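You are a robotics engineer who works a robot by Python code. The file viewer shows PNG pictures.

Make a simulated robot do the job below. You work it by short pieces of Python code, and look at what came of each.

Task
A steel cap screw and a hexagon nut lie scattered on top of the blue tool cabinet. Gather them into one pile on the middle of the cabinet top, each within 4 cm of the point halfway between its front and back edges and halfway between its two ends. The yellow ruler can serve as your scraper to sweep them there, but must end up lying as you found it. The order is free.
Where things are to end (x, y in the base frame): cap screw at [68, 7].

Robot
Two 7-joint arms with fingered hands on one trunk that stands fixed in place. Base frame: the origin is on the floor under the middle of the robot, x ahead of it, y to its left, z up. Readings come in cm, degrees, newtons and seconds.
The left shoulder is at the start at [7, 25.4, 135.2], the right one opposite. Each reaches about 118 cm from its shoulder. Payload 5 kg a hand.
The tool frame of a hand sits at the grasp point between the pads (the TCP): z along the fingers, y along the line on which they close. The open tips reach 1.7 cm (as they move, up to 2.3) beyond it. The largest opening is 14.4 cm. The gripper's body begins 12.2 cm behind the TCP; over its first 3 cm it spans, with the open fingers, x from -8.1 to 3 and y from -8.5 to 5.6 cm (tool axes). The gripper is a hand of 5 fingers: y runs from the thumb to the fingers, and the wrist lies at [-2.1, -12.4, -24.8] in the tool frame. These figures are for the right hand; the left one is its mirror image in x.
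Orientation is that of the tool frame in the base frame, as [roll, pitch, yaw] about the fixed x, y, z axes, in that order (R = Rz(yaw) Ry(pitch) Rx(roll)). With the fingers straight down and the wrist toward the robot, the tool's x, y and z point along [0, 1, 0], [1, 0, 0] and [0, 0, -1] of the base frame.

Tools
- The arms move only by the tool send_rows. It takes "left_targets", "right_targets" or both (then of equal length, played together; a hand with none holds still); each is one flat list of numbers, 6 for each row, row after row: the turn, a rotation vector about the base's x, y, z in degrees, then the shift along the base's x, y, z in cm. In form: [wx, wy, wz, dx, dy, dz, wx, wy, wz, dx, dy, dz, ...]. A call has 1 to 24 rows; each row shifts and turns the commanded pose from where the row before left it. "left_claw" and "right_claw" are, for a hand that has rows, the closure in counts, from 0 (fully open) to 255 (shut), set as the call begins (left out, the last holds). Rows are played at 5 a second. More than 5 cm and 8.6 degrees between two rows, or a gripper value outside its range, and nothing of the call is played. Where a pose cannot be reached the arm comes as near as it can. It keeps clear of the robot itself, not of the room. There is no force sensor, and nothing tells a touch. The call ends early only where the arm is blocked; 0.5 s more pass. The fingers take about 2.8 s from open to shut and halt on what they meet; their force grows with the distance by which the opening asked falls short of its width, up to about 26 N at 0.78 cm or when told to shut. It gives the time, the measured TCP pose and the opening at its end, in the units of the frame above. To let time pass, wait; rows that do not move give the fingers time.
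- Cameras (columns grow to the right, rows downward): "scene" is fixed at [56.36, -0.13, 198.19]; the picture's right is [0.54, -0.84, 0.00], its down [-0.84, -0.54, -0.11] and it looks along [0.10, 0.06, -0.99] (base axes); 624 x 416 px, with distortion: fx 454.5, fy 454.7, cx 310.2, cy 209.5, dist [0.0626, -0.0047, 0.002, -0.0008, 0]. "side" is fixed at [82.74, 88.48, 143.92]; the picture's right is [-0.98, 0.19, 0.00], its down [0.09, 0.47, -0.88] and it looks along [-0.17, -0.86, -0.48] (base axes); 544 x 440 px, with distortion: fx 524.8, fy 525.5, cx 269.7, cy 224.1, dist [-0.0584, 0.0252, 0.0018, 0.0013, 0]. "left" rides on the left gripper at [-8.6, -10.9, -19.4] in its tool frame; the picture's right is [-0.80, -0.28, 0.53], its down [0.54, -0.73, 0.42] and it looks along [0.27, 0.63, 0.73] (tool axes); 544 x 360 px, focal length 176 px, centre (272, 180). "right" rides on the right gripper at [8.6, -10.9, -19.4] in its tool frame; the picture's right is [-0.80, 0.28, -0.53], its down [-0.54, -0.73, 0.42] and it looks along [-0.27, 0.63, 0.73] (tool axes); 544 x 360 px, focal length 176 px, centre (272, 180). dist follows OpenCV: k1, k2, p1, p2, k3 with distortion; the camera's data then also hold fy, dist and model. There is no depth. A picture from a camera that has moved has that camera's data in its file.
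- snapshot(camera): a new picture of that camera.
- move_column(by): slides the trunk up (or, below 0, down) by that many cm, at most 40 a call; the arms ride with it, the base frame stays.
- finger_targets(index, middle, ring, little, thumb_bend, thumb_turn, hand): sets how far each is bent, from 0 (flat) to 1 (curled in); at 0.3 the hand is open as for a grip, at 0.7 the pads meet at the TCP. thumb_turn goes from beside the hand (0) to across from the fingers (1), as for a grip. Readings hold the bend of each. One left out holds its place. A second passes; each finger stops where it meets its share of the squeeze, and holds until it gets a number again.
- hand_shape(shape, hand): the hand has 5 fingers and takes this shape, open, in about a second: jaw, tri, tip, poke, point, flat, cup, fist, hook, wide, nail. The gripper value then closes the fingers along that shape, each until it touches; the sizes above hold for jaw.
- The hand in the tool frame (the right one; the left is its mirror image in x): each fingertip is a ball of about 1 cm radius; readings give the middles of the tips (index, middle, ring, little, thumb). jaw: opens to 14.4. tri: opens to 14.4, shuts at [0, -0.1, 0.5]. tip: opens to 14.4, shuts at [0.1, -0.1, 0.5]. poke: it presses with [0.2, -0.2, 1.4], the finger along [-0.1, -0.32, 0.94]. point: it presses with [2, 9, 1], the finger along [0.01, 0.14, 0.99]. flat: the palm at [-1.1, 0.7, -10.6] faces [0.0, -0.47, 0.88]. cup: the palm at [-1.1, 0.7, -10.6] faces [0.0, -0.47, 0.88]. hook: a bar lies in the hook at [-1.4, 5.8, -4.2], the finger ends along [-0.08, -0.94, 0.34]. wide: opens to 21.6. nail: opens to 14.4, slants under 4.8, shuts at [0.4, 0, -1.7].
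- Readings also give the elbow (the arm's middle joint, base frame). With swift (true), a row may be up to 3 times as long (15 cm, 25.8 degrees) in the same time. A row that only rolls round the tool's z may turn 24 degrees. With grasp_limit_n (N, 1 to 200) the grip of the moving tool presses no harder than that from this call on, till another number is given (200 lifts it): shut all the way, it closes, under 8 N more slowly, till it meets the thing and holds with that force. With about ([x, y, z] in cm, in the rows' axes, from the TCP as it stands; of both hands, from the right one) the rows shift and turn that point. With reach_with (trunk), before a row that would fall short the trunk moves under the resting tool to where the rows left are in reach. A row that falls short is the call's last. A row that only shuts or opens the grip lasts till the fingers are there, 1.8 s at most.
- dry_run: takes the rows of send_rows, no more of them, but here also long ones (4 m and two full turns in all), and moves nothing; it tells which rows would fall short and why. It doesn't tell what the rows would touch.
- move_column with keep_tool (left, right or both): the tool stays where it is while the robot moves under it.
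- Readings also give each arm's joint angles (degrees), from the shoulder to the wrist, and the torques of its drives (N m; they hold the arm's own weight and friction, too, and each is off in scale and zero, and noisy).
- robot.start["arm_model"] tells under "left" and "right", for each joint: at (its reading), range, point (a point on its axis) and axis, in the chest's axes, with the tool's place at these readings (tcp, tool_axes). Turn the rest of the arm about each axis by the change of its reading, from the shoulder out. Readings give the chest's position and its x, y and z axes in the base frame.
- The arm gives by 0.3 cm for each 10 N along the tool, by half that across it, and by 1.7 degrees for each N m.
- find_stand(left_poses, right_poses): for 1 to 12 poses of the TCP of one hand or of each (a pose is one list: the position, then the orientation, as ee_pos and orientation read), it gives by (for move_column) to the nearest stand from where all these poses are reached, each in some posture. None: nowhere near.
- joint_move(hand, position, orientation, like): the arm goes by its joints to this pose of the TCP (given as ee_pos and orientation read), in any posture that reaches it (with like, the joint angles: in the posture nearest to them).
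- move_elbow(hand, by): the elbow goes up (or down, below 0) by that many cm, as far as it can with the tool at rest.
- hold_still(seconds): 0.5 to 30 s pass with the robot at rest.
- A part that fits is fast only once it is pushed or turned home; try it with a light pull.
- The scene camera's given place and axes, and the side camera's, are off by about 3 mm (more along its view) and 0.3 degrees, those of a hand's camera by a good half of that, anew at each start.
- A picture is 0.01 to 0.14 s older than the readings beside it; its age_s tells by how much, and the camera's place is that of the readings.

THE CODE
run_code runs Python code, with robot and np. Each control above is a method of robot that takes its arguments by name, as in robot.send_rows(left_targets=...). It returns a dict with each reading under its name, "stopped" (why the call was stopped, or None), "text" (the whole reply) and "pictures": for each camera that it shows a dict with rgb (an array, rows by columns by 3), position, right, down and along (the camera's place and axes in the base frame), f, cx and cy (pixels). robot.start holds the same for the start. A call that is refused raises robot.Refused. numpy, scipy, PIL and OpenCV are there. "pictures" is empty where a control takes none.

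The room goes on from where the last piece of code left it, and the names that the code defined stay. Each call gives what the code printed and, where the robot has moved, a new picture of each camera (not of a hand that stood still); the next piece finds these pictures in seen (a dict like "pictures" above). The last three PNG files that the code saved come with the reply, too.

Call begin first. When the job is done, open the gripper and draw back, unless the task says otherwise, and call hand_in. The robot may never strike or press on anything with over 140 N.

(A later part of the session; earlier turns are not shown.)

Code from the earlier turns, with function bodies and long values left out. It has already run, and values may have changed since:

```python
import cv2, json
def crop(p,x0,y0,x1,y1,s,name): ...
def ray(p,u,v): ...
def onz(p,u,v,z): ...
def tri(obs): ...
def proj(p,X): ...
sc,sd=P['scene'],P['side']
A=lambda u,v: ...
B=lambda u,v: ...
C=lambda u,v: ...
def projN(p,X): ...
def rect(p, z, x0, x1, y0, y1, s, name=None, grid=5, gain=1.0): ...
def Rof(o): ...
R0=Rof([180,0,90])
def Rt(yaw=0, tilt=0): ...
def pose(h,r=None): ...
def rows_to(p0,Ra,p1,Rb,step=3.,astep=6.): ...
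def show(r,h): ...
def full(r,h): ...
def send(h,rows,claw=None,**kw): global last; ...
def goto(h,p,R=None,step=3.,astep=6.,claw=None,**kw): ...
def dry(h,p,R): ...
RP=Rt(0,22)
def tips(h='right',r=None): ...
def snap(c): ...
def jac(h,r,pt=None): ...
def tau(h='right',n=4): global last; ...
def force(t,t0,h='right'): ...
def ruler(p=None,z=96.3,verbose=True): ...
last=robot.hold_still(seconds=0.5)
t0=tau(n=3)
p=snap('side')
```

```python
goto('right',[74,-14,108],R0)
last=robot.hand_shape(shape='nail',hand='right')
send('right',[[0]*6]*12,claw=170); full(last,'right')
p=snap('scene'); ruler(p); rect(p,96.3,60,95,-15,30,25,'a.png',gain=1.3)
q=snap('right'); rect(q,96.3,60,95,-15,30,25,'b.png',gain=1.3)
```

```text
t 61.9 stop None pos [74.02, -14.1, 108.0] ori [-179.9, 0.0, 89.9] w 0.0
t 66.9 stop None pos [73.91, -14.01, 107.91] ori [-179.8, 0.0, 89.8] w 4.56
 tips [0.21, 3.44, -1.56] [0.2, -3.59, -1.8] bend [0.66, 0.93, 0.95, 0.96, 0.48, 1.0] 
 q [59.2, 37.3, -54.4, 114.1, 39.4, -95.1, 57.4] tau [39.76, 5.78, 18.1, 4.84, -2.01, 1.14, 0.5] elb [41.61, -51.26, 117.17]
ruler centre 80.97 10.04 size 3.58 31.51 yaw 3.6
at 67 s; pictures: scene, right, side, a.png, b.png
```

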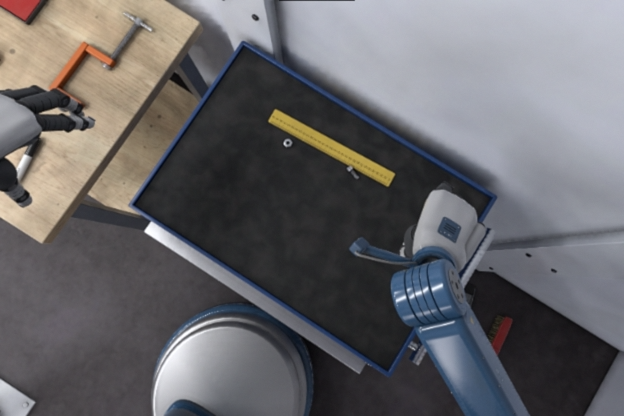

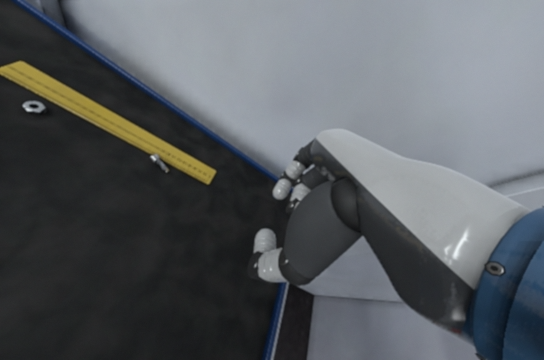

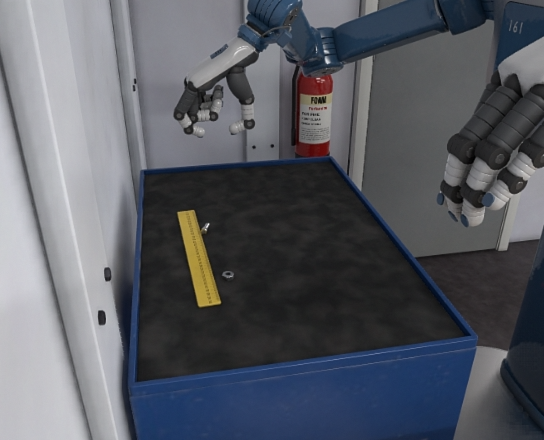

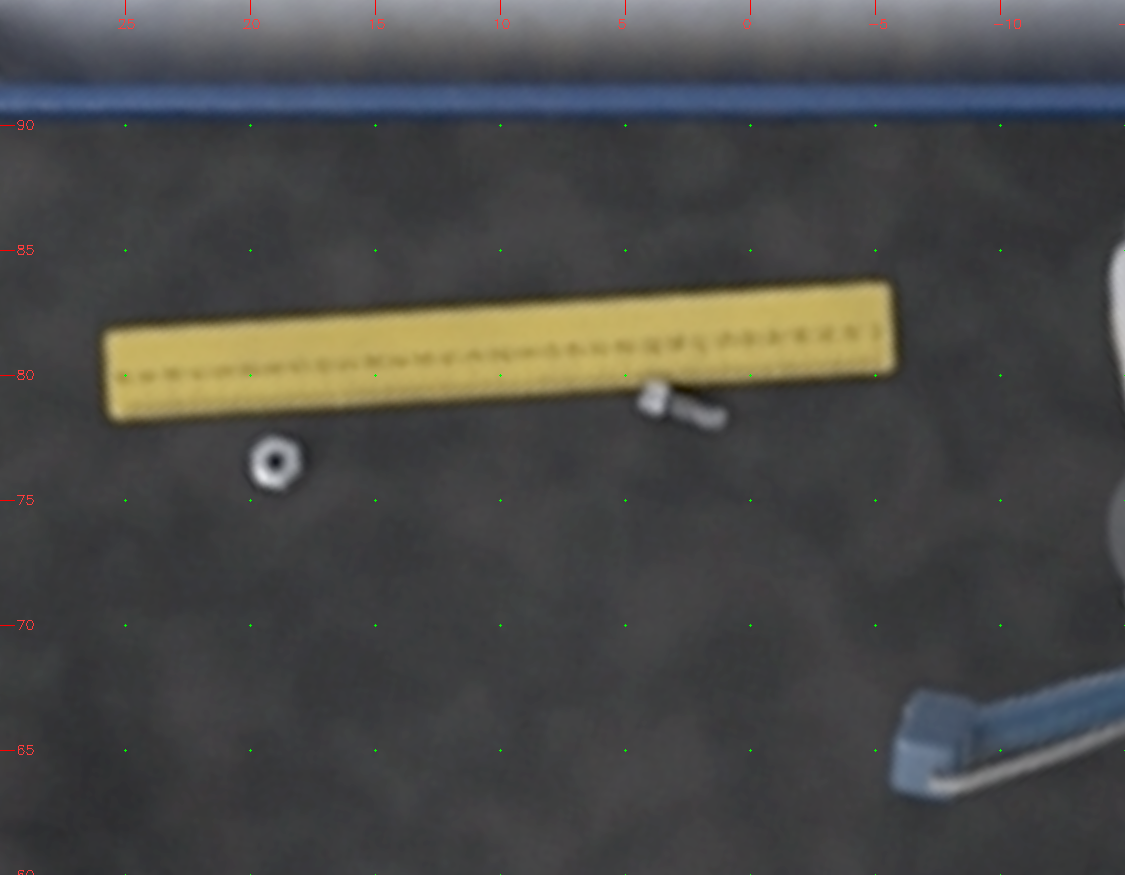

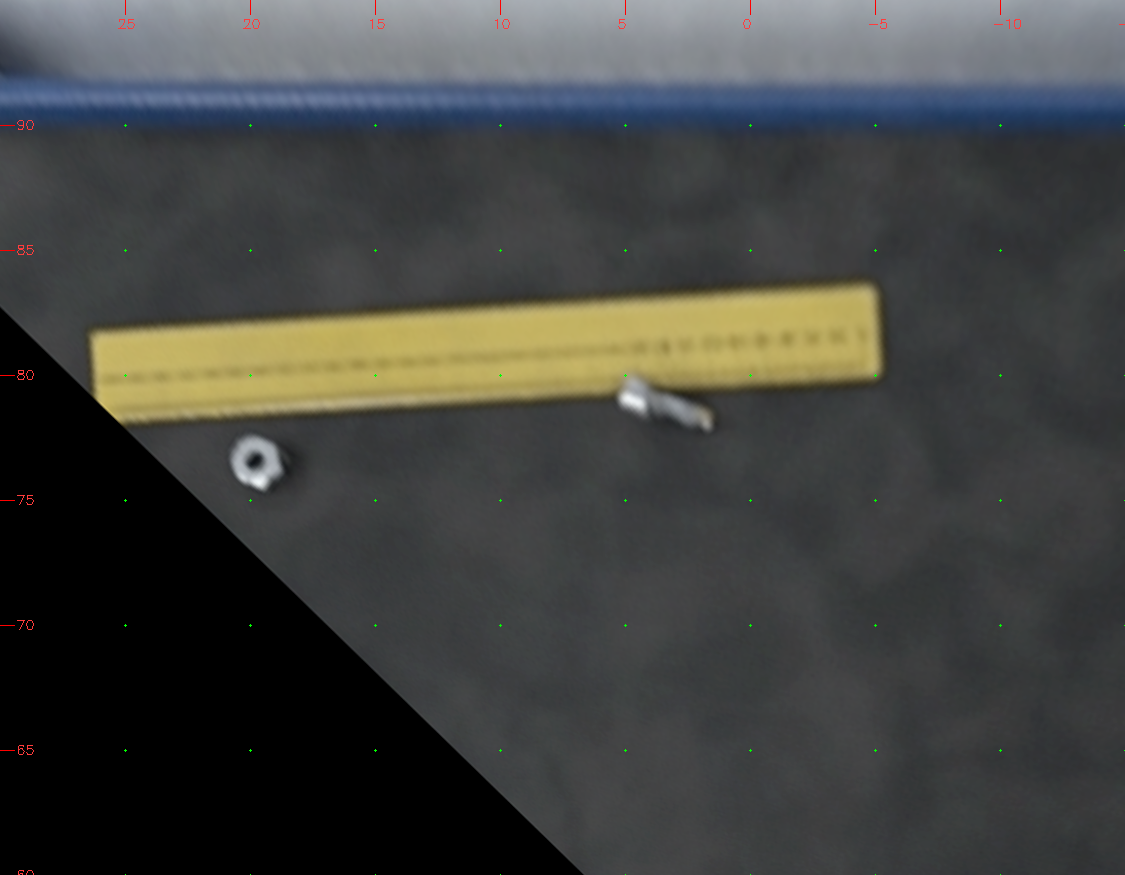

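```python
RG=Rt(3.6,0)
goto('right',[80.9,10.0,102],RG)
goto('right',[80.9,10.0,96.6],RG,step=1.0)
t0=tau(n=3); full(last,'right'); print(tips()[[0,4]])
p=snap('side'); crop(p,140,180,260,320,8,'a.png')
q=snap('right'); crop(q,170,130,350,310,5,'b.png')
```

```text
t 69.3 stop None pos [81.09, 9.88, 101.89] ori [-179.9, 0.0, 93.4] w 4.56
t 71.0 stop None pos [80.87, 10.19, 96.65] ori [-180.0, 0.1, 93.5] w 4.56
t 72.5 stop None pos [80.88, 10.23, 96.63] ori [-179.9, 0.0, 94.0] w 4.56
 tips [0.21, 3.44, -1.56] [0.2, -3.59, -1.8] bend [0.66, 0.93, 0.95, 0.96, 0.48, 1.0] 
 q [60.3, 10.3, -66.2, 86.6, 26.5, -85.2, 59.6] tau [46.05, -3.64, 17.31, 7.91, -2.08, 0.8, 0.5] elb [48.08, -30.79, 113.18]
[[84.3  10.68 98.18]
 [77.29 10.18 98.44]]
at 72 s; pictures: scene, right, side, a.png, b.png
```

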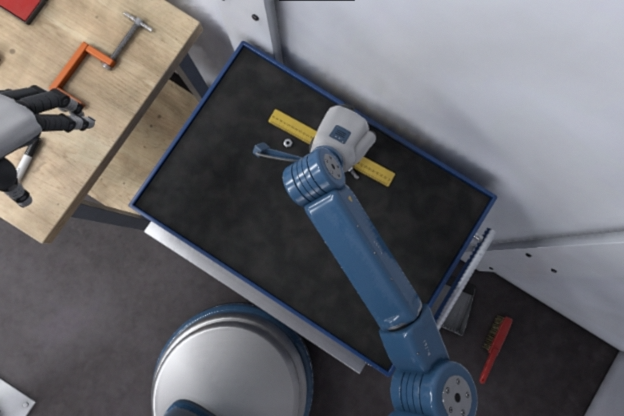

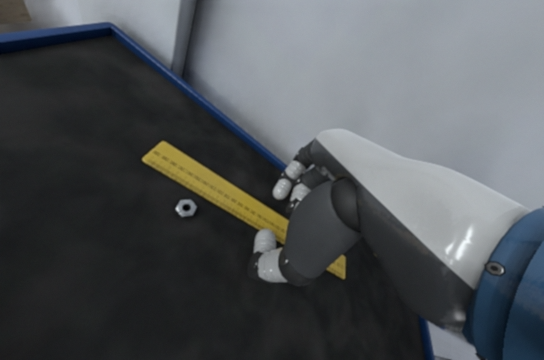

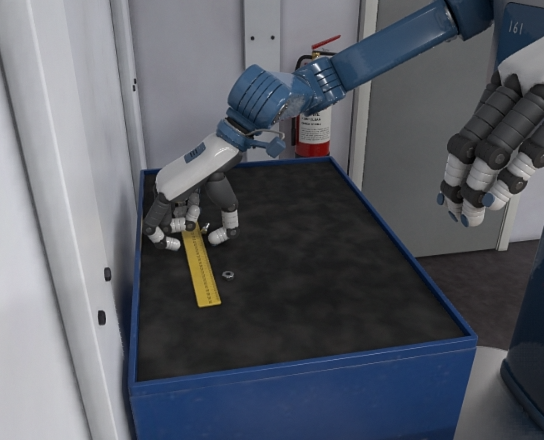

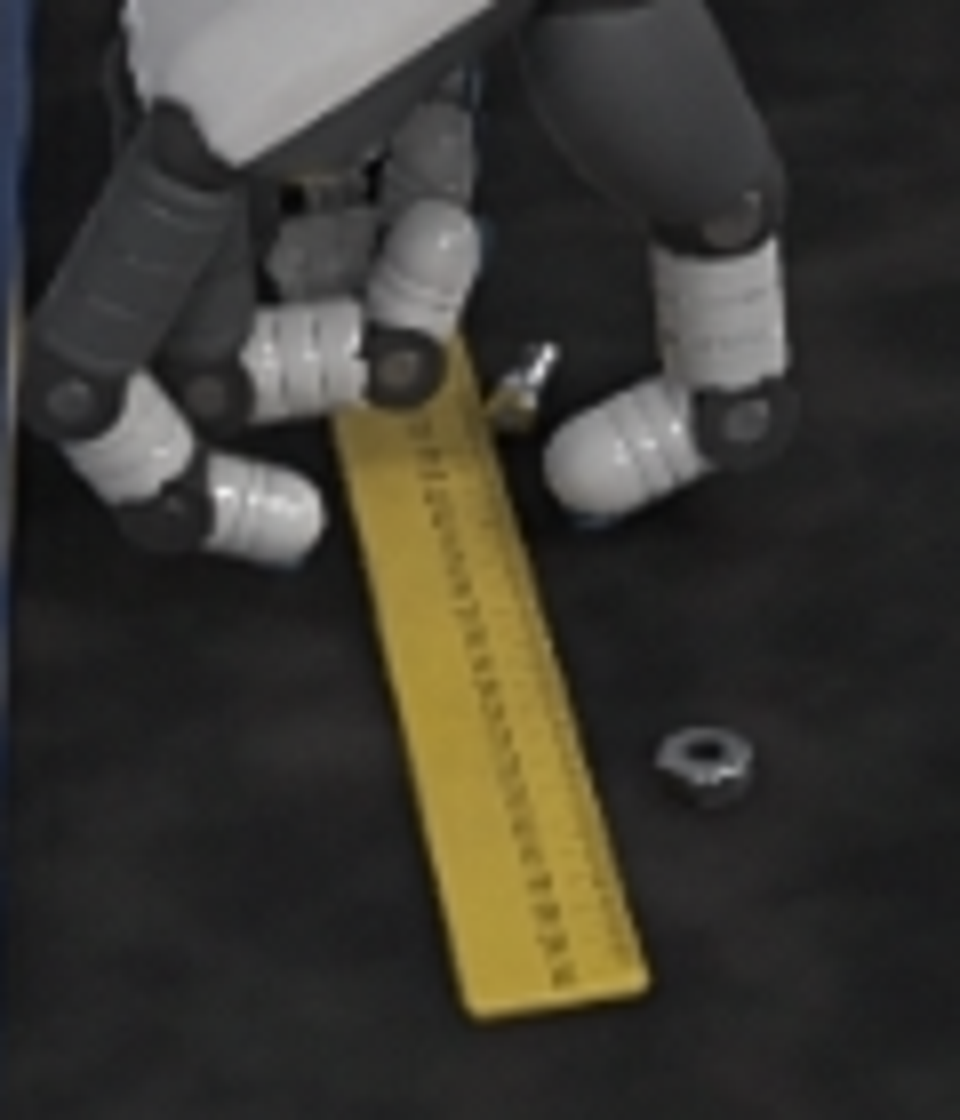

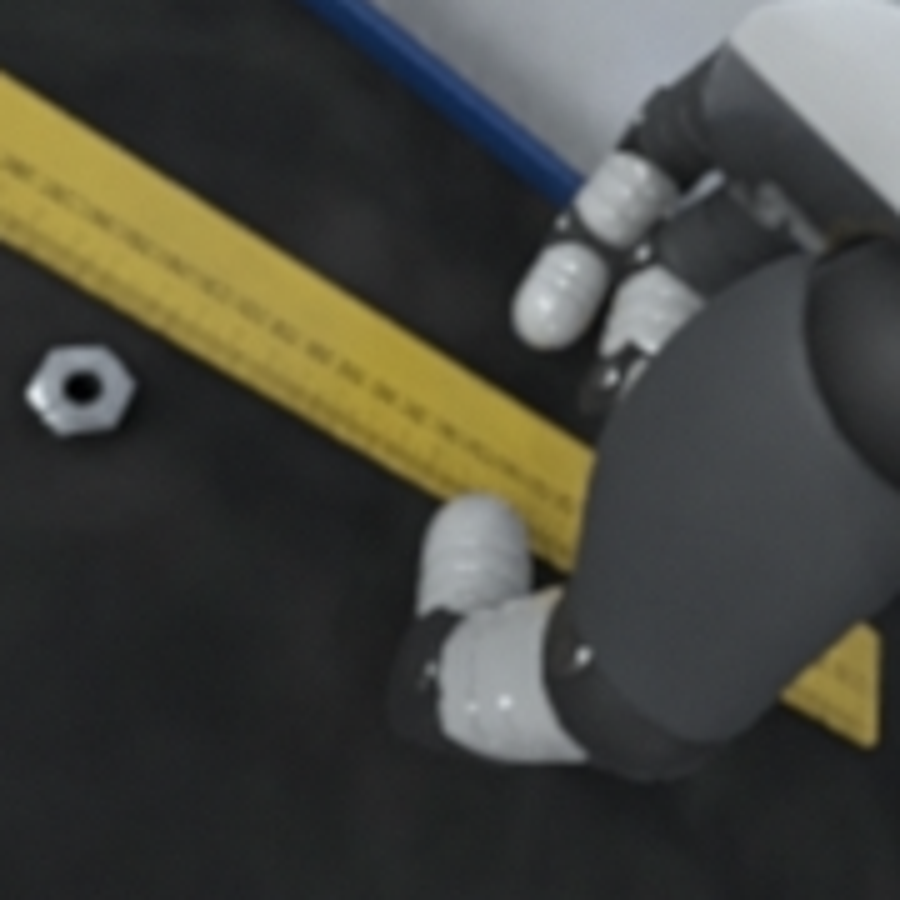

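```python
zc=96.63
send('right',[[0,0,0,0,-0.1,-0.25]]*2); zc-=0.5
for i in range(9):
    r=send('right',[[0,0,0,0,0,-0.15],[0]*6]); zc-=0.15
    t=tau(n=1); F=force((t+np.array(r['right_joint torques']))/2,t0)
    print('cmd %.2f'%zc,last['right_ee_pos'],last['right_orientation'],last['right_fingertips'][0],last['right_fingertips'][4],F)
    if F[2]>2.5: break
p=snap('side'); crop(p,140,180,260,320,8,'a.png')
q=snap('right'); crop(q,170,130,350,310,5,'b.png')
```

```text
cmd 95.98 [80.78, 9.87, 95.97] [-179.9, 0.0, 94.0] [0.21, 3.44, -1.56] [0.2, -3.59, -1.8] [ 0.56 -0.34 -0.81]
cmd 95.83 [80.96, 9.97, 95.96] [-179.9, 0.0, 94.0] [0.21, 3.44, -1.56] [0.2, -3.59, -1.8] [-0.22  0.01  0.26]
cmd 95.68 [80.94, 10.01, 95.7] [-179.9, 0.0, 94.0] [0.21, 3.44, -1.56] [0.2, -3.59, -1.8] [ 0.19  0.01 -0.75]
cmd 95.53 [80.86, 10.08, 95.53] [-179.9, 0.0, 94.0] [0.21, 3.44, -1.56] [0.2, -3.59, -1.8] [ 0.5  -0.05 -1.2 ]
cmd 95.38 [80.86, 10.1, 95.58] [180.0, 0.0, 94.0] [0.21, 3.44, -1.56] [0.2, -3.59, -1.8] [-0.26 -0.11  1.36]
cmd 95.23 [80.83, 9.92, 95.38] [179.9, 0.0, 94.0] [0.13, 3.46, -1.71] [0.2, -3.59, -1.8] [0.14 0.16 2.84]
at 80 s; pictures: scene, right, side, a.png, b.png
```

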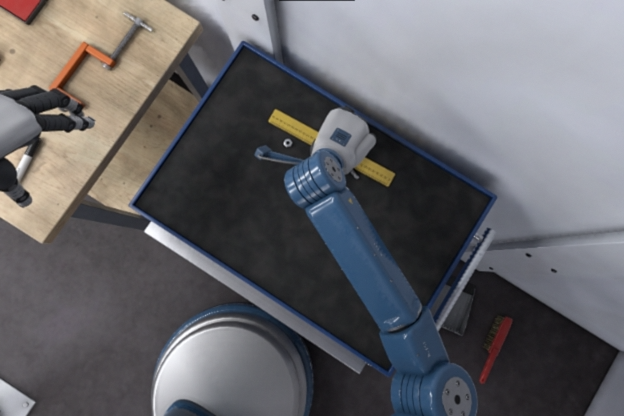

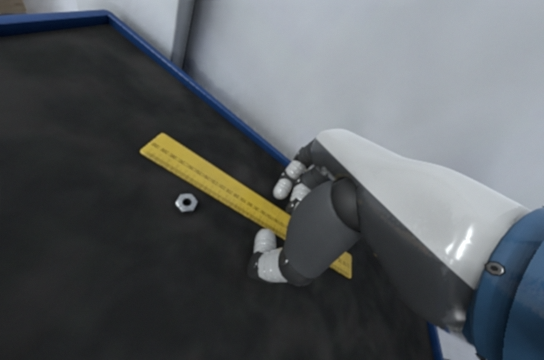

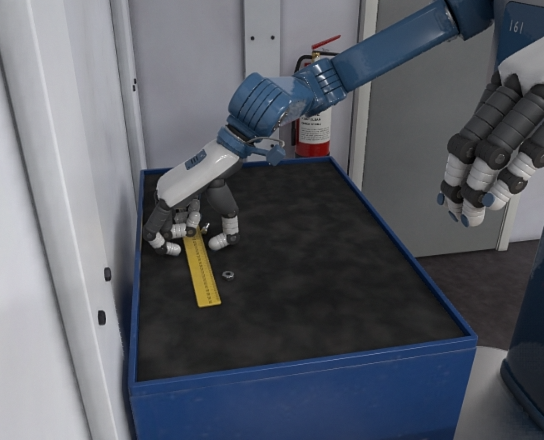

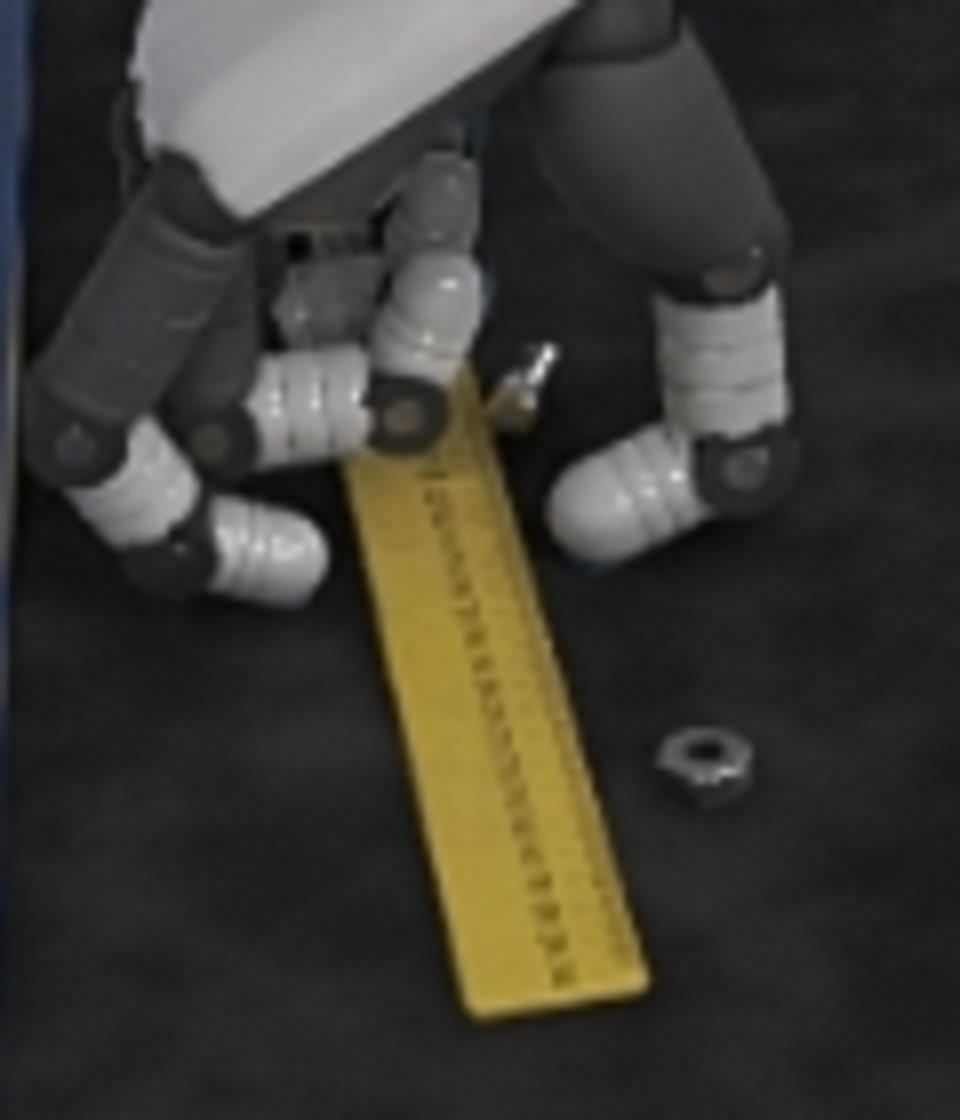

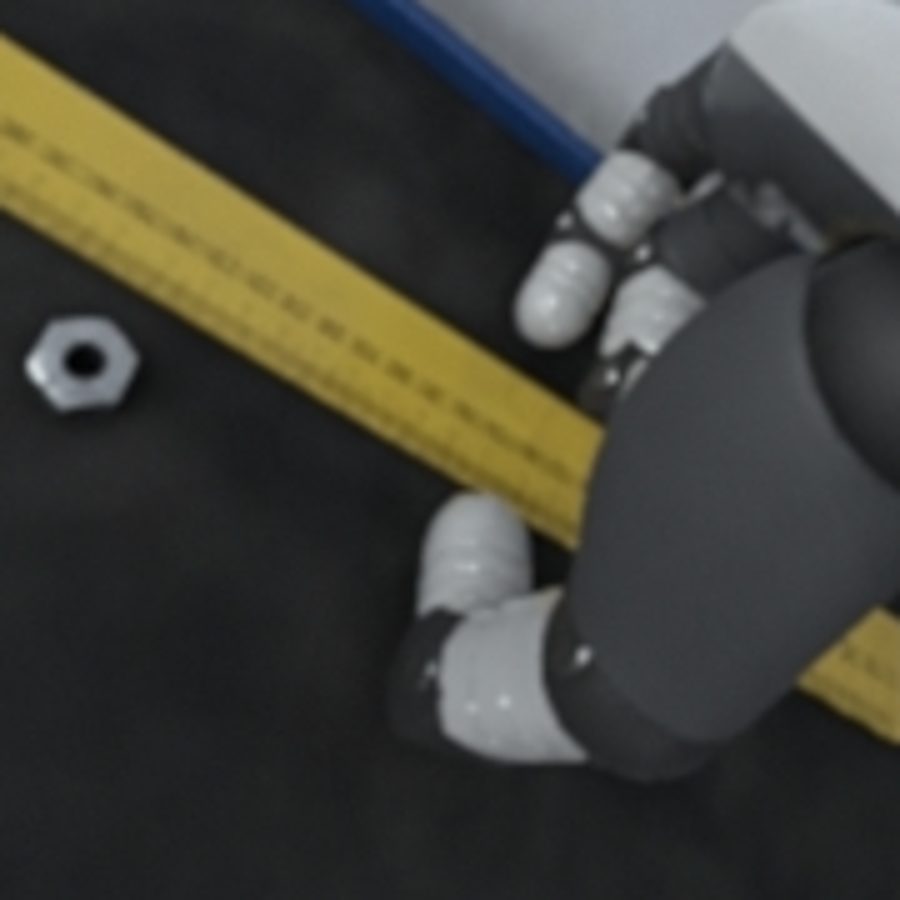

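```python
r=send('right',[[0]*6]*10,claw=255,grasp_limit_n=5); full(r,'right')
t=tau(n=2); full(last,'right'); print(force(t,t0)); ruler()
p=snap('side'); crop(p,140,180,260,320,8,'a.png')
q=snap('right'); crop(q,170,130,350,310,5,'b.png')
```

```text
t 83.2 stop None pos [80.8, 9.9, 95.41] ori [180.0, 0.0, 93.9] w 2.79
 tips [0.44, 2.4, -1.65] [0.23, -2.59, -1.81] bend [0.72, 1.0, 1.0, 1.0, 0.48, 1.0] 
 q [59.7, 10.8, -67.0, 86.2, 26.0, -83.8, 60.0] tau [42.5, -4.13, 15.57, 7.57, -1.6, 0.79, 0.29] elb [47.86, -31.15, 113.05]
t 84.2 stop None pos [80.8, 9.9, 95.41] ori [180.0, 0.0, 93.9] w 2.79
 tips [0.44, 2.4, -1.65] [0.23, -2.59, -1.81] bend [0.72, 1.0, 1.0, 1.0, 0.48, 1.0] 
 q [59.7, 10.8, -67.0, 86.2, 26.0, -83.8, 60.0] tau [42.43, -4.6, 16.4, 8.4, -1.5, 0.72, 0.36] elb [47.86, -31.15, 113.05]
[ 1.14 -0.8   2.76]
ruler centre 81.13 10.14 size 3.57 31.40 yaw 3.8
at 84 s; pictures: scene, right, side, a.png, b.png
```

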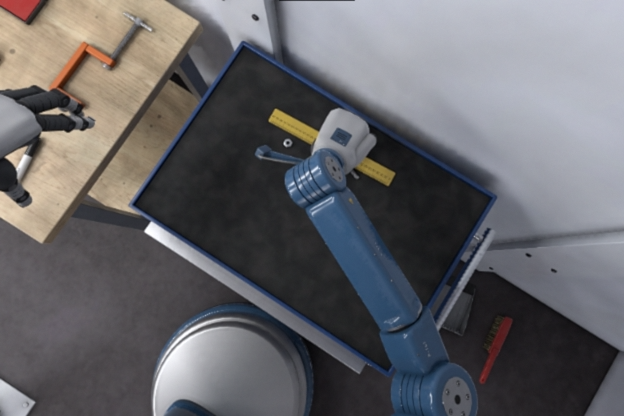

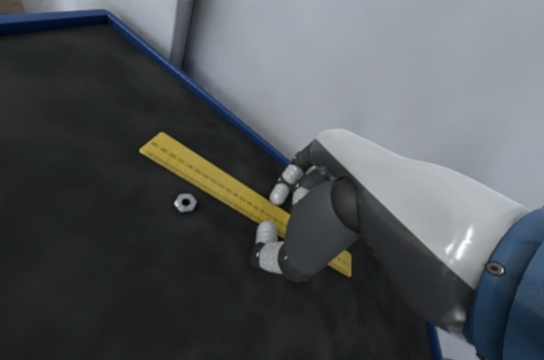

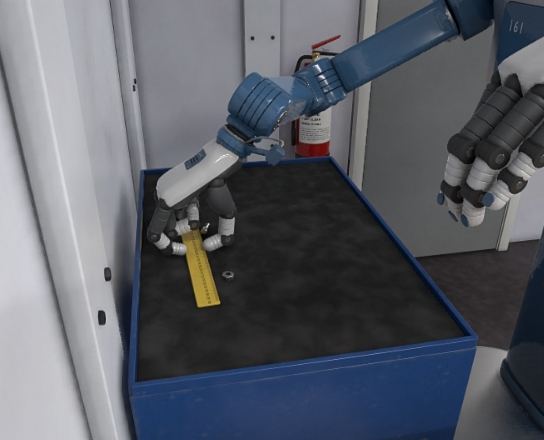

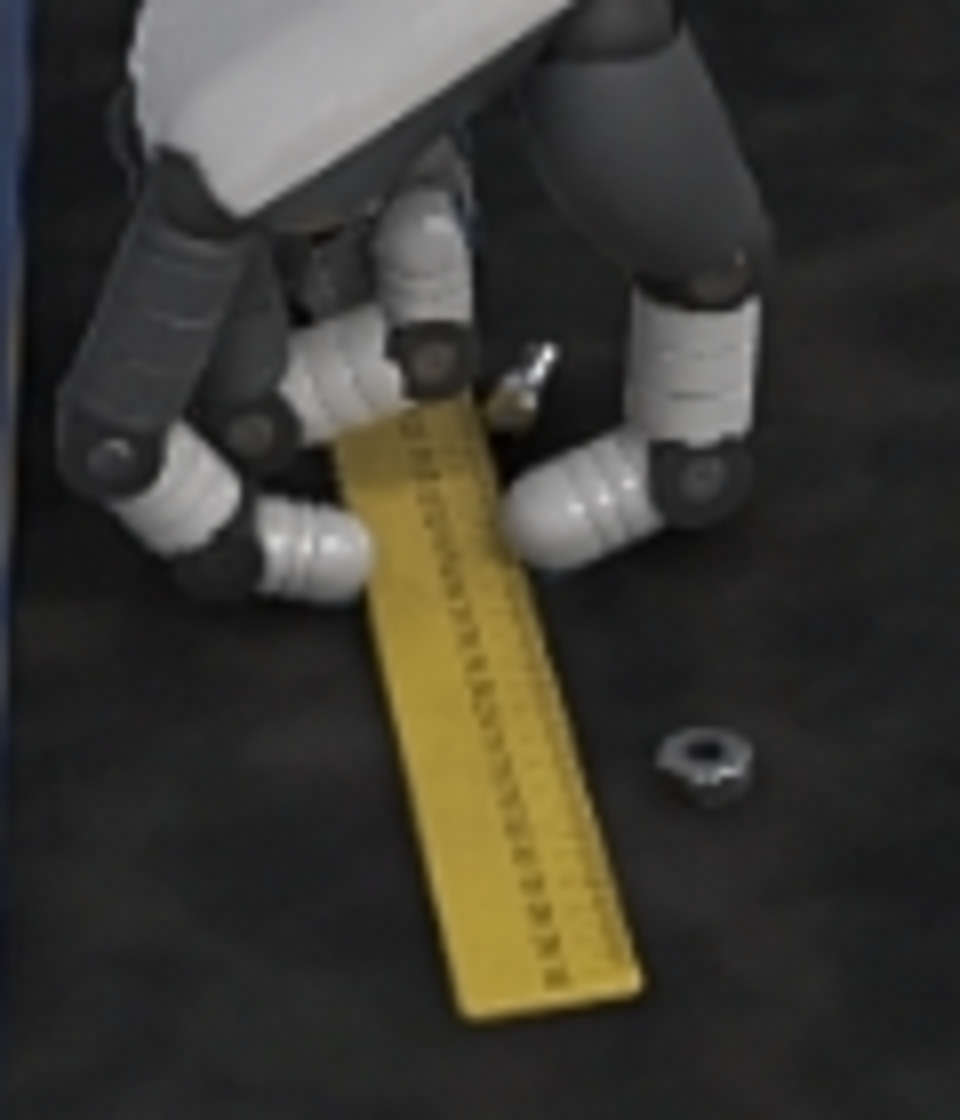

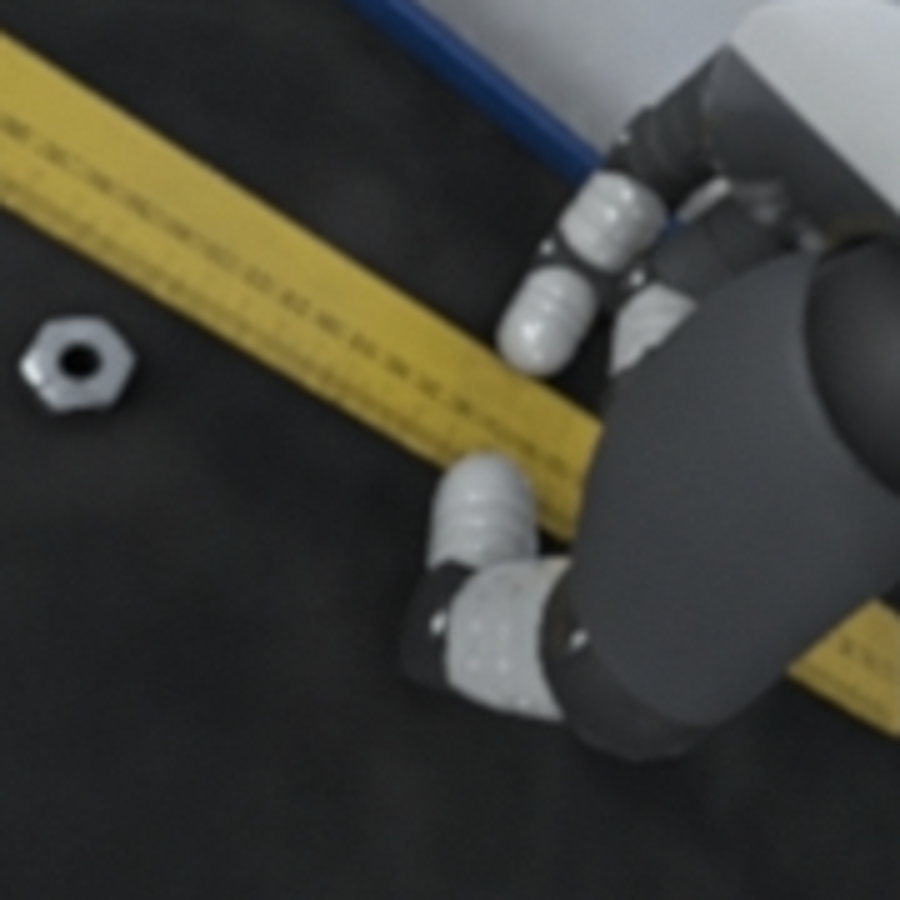

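```python
send('right',[[0,0,0,0,0,0.1]]*2); t=tau(n=2); full(last,'right'); print(force(t,t0))
cmd=np.array([80.85,9.95,95.43]); cyaw=3.9
def slide(dxy,dyaw=0,dz=0,step=0.35,astep=1.5):
    global cmd,cyaw
    n=int(max(1,np.ceil(np.linalg.norm(dxy)/step),np.ceil(abs(dyaw)/astep)))
    r=send('right',[[0,0,dyaw/n,dxy[0]/n,dxy[1]/n,dz/n]]*n)
    cmd=cmd+np.array([dxy[0],dxy[1],dz]); cyaw+=dyaw
    show(r,'right'); print('  cmd',cmd,'%.1f'%cyaw,'tips',r['right_fingertips'][0],r['right_fingertips'][4])
def look():
    p=snap('scene'); ruler(p); rect(p,96.3,55,93,-12,36,24,'a.png',gain=1.3)
    p=snap('side'); crop(p,130,170,370,350,5,'b.png')
slide([-1.0,0.3],-12)
look()
```

```text
t 86.2 stop None pos [80.85, 9.98, 95.56] ori [-179.9, 0.0, 93.9] w 2.71
 tips [0.44, 2.4, -1.65] [0.3, -2.49, -1.75] bend [0.72, 1.0, 1.0, 1.0, 0.48, 1.0] 
 q [59.8, 10.7, -66.9, 86.3, 26.1, -84.0, 59.9] tau [45.54, -4.8, 17.48, 7.7, -2.07, 0.85, 0.39] elb [47.86, -31.15, 113.05]
[ 0.11 -0.18 -0.09]
t 88.2 stop None pos [79.94, 10.39, 95.48] ori [-179.9, -0.2, 81.6] w 2.71
  cmd [79.85 10.25 95.43] -8.1 tips [0.44, 2.4, -1.65] [0.3, -2.49, -1.75]
ruler centre 80.16 10.50 size 3.55 31.48 yaw -8.3
at 88 s; pictures: scene, right, side, a.png, b.png
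```

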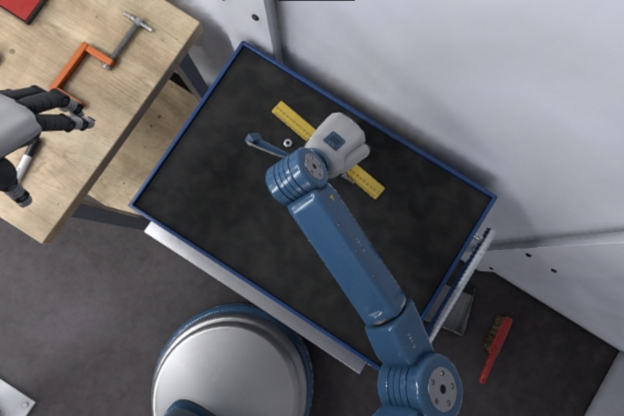

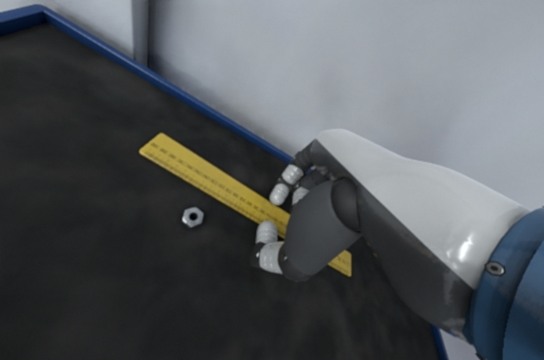

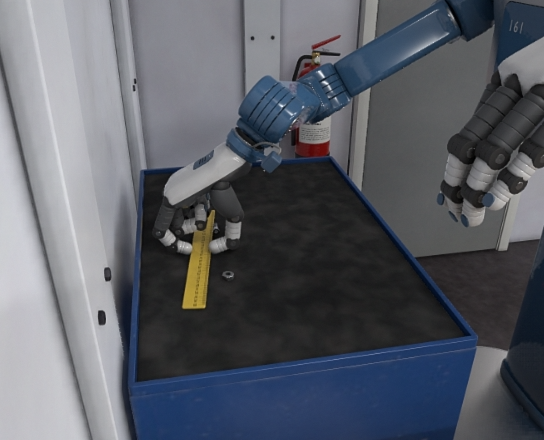

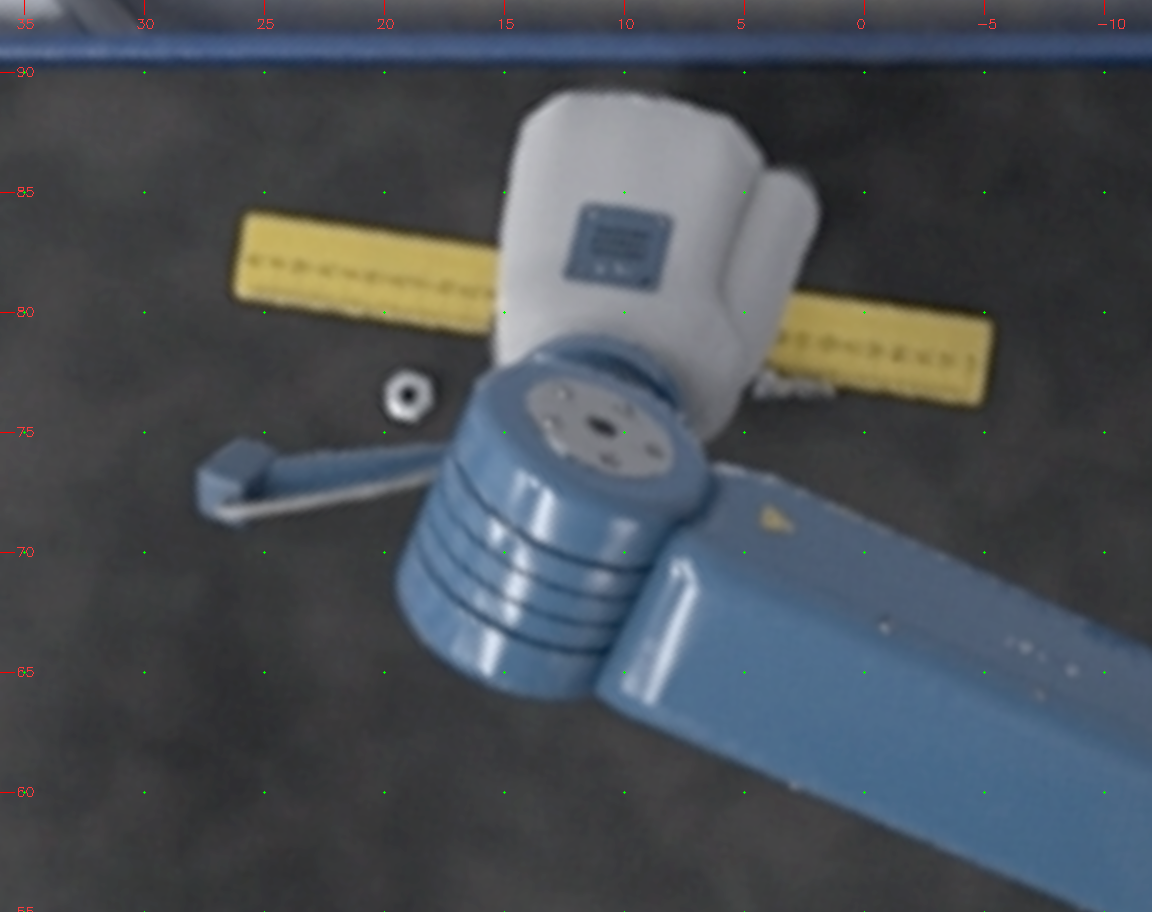

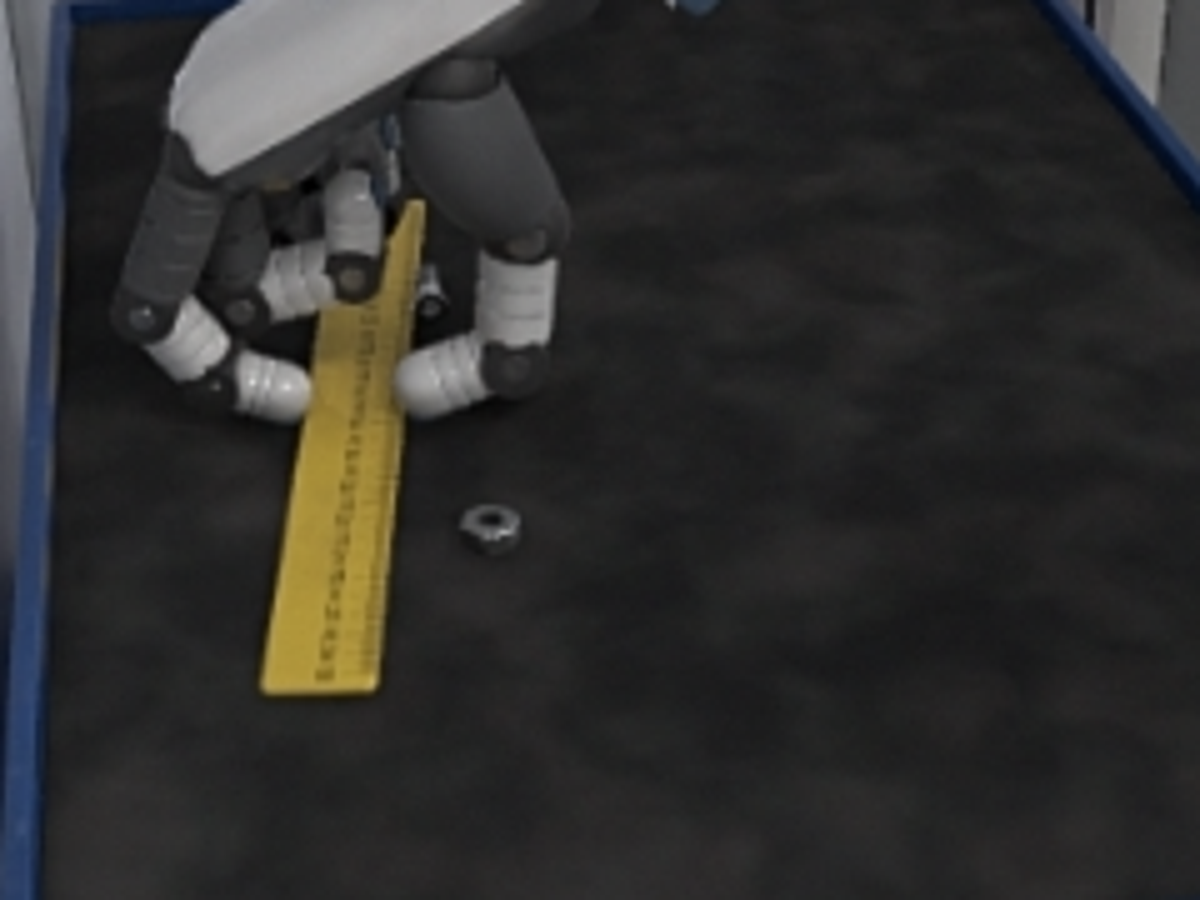

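```python
slide([0,0],-13)
u=lambda a:np.array([-np.cos(np.radians(a)),-np.sin(np.radians(a))])
slide(4*u(cyaw),step=0.3)
look()
```

```text
t 90.9 stop None pos [79.94, 10.23, 95.44] ori [180.0, -0.2, 68.7] w 2.71
  cmd [79.85 10.25 95.43] -21.1 tips [0.44, 2.4, -1.65] [0.3, -2.49, -1.75]
t 94.0 stop None pos [76.03, 11.56, 95.51] ori [179.9, -0.3, 68.7] w 2.61
  cmd [76.12 11.69 95.43] -21.1 tips [0.3, 2.29, -1.48] [0.38, -2.42, -1.75]
ruler centre 76.46 11.79 size 3.53 31.49 yaw -23.2
at 94 s; pictures: scene, right, side, a.png, b.png
```

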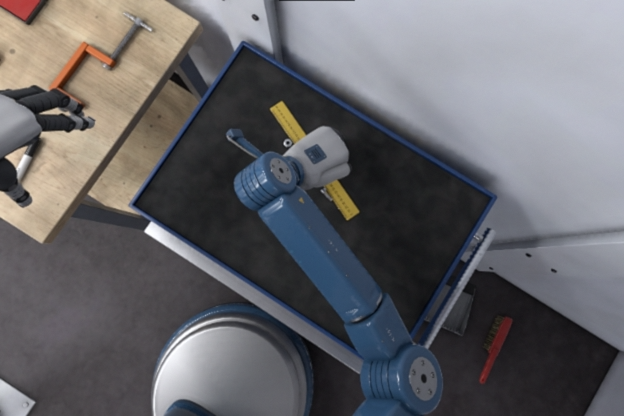

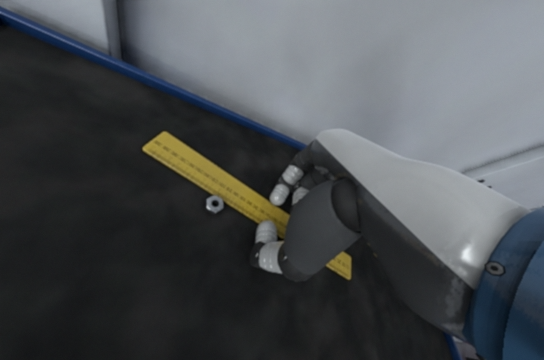

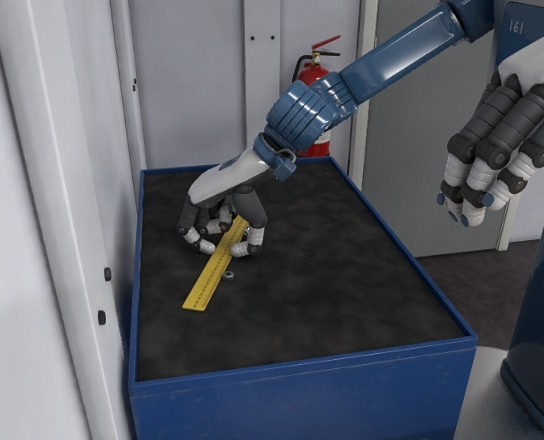

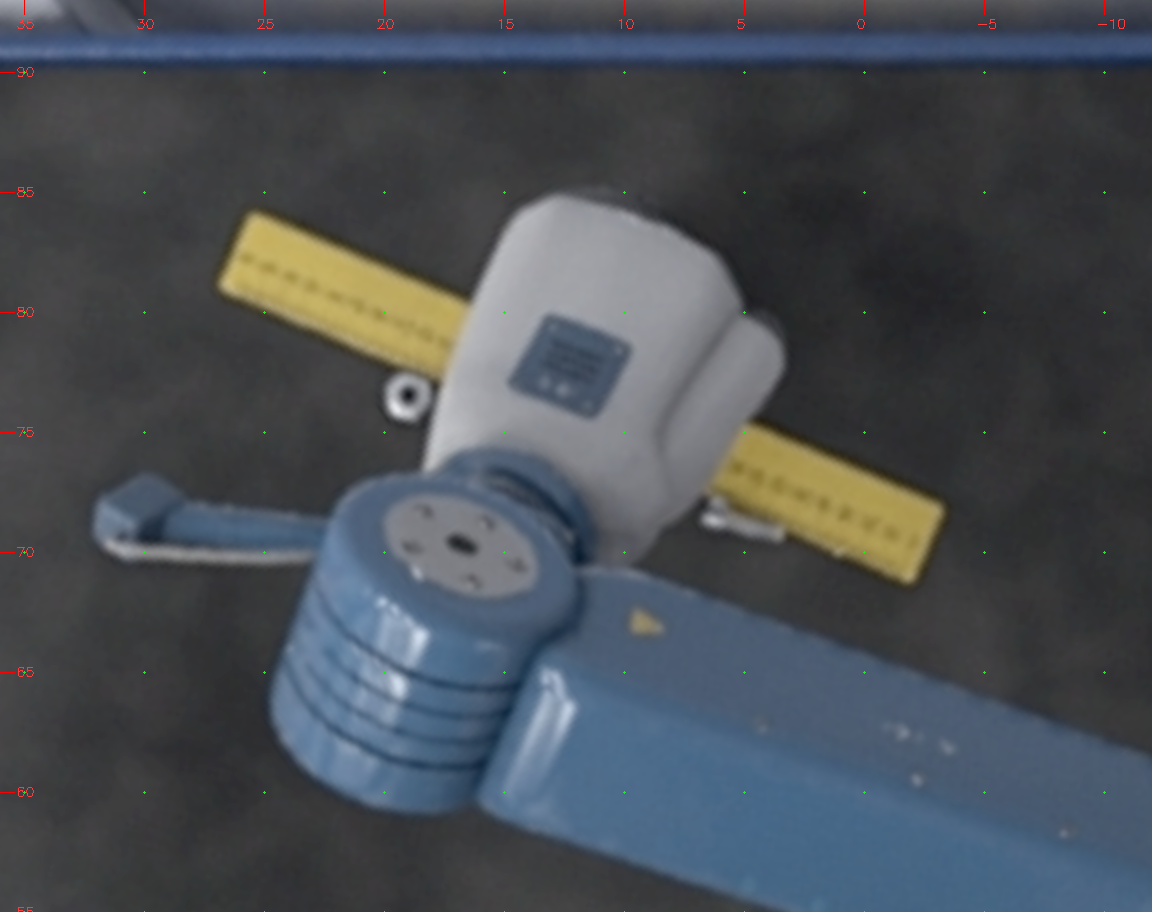

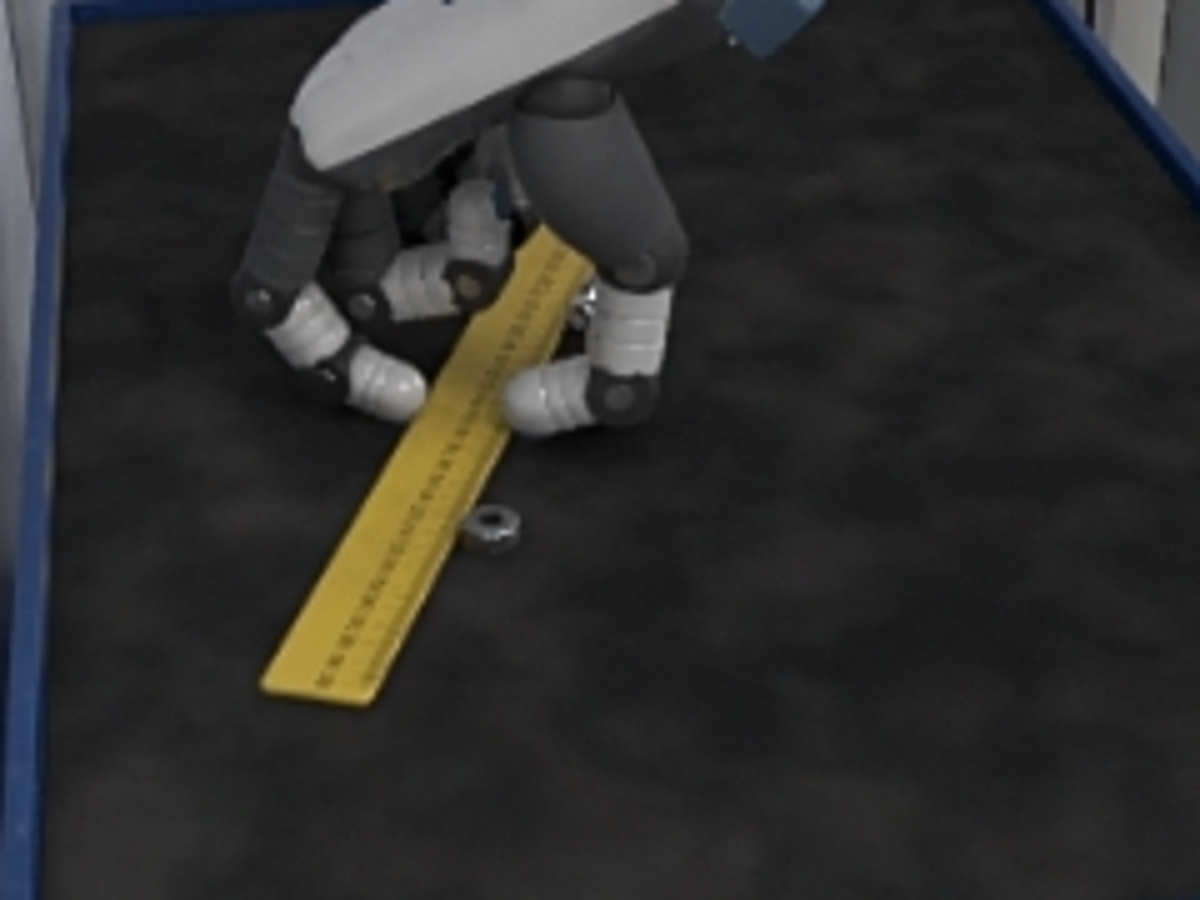

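```python
slide(3.2*u(-22),step=0.25)
look(); full(last,'right')
```

```text
t 97.0 stop None pos [73.02, 12.78, 95.56] ori [179.9, -0.2, 68.7] w 2.59
  cmd [73.15 12.89 95.43] -21.1 tips [0.3, 2.29, -1.48] [0.38, -2.42, -1.75]
ruler centre 73.44 13.02 size 3.55 31.50 yaw -23.2
t 97.0 stop None pos [73.02, 12.78, 95.56] ori [179.9, -0.2, 68.7] w 2.59
 tips [0.3, 2.29, -1.48] [0.38, -2.42, -1.75] bend [0.72, 1.0, 1.0, 1.0, 0.48, 1.0] 
 q [56.2, 3.5, -68.1, 90.7, 15.9, -106.7, 85.1] tau [41.14, -6.97, 17.06, 7.86, -2.42, 0.13, 0.59] elb [46.93, -24.41, 110.69]
at 97 s; pictures: scene, right, side, a.png, b.png
```

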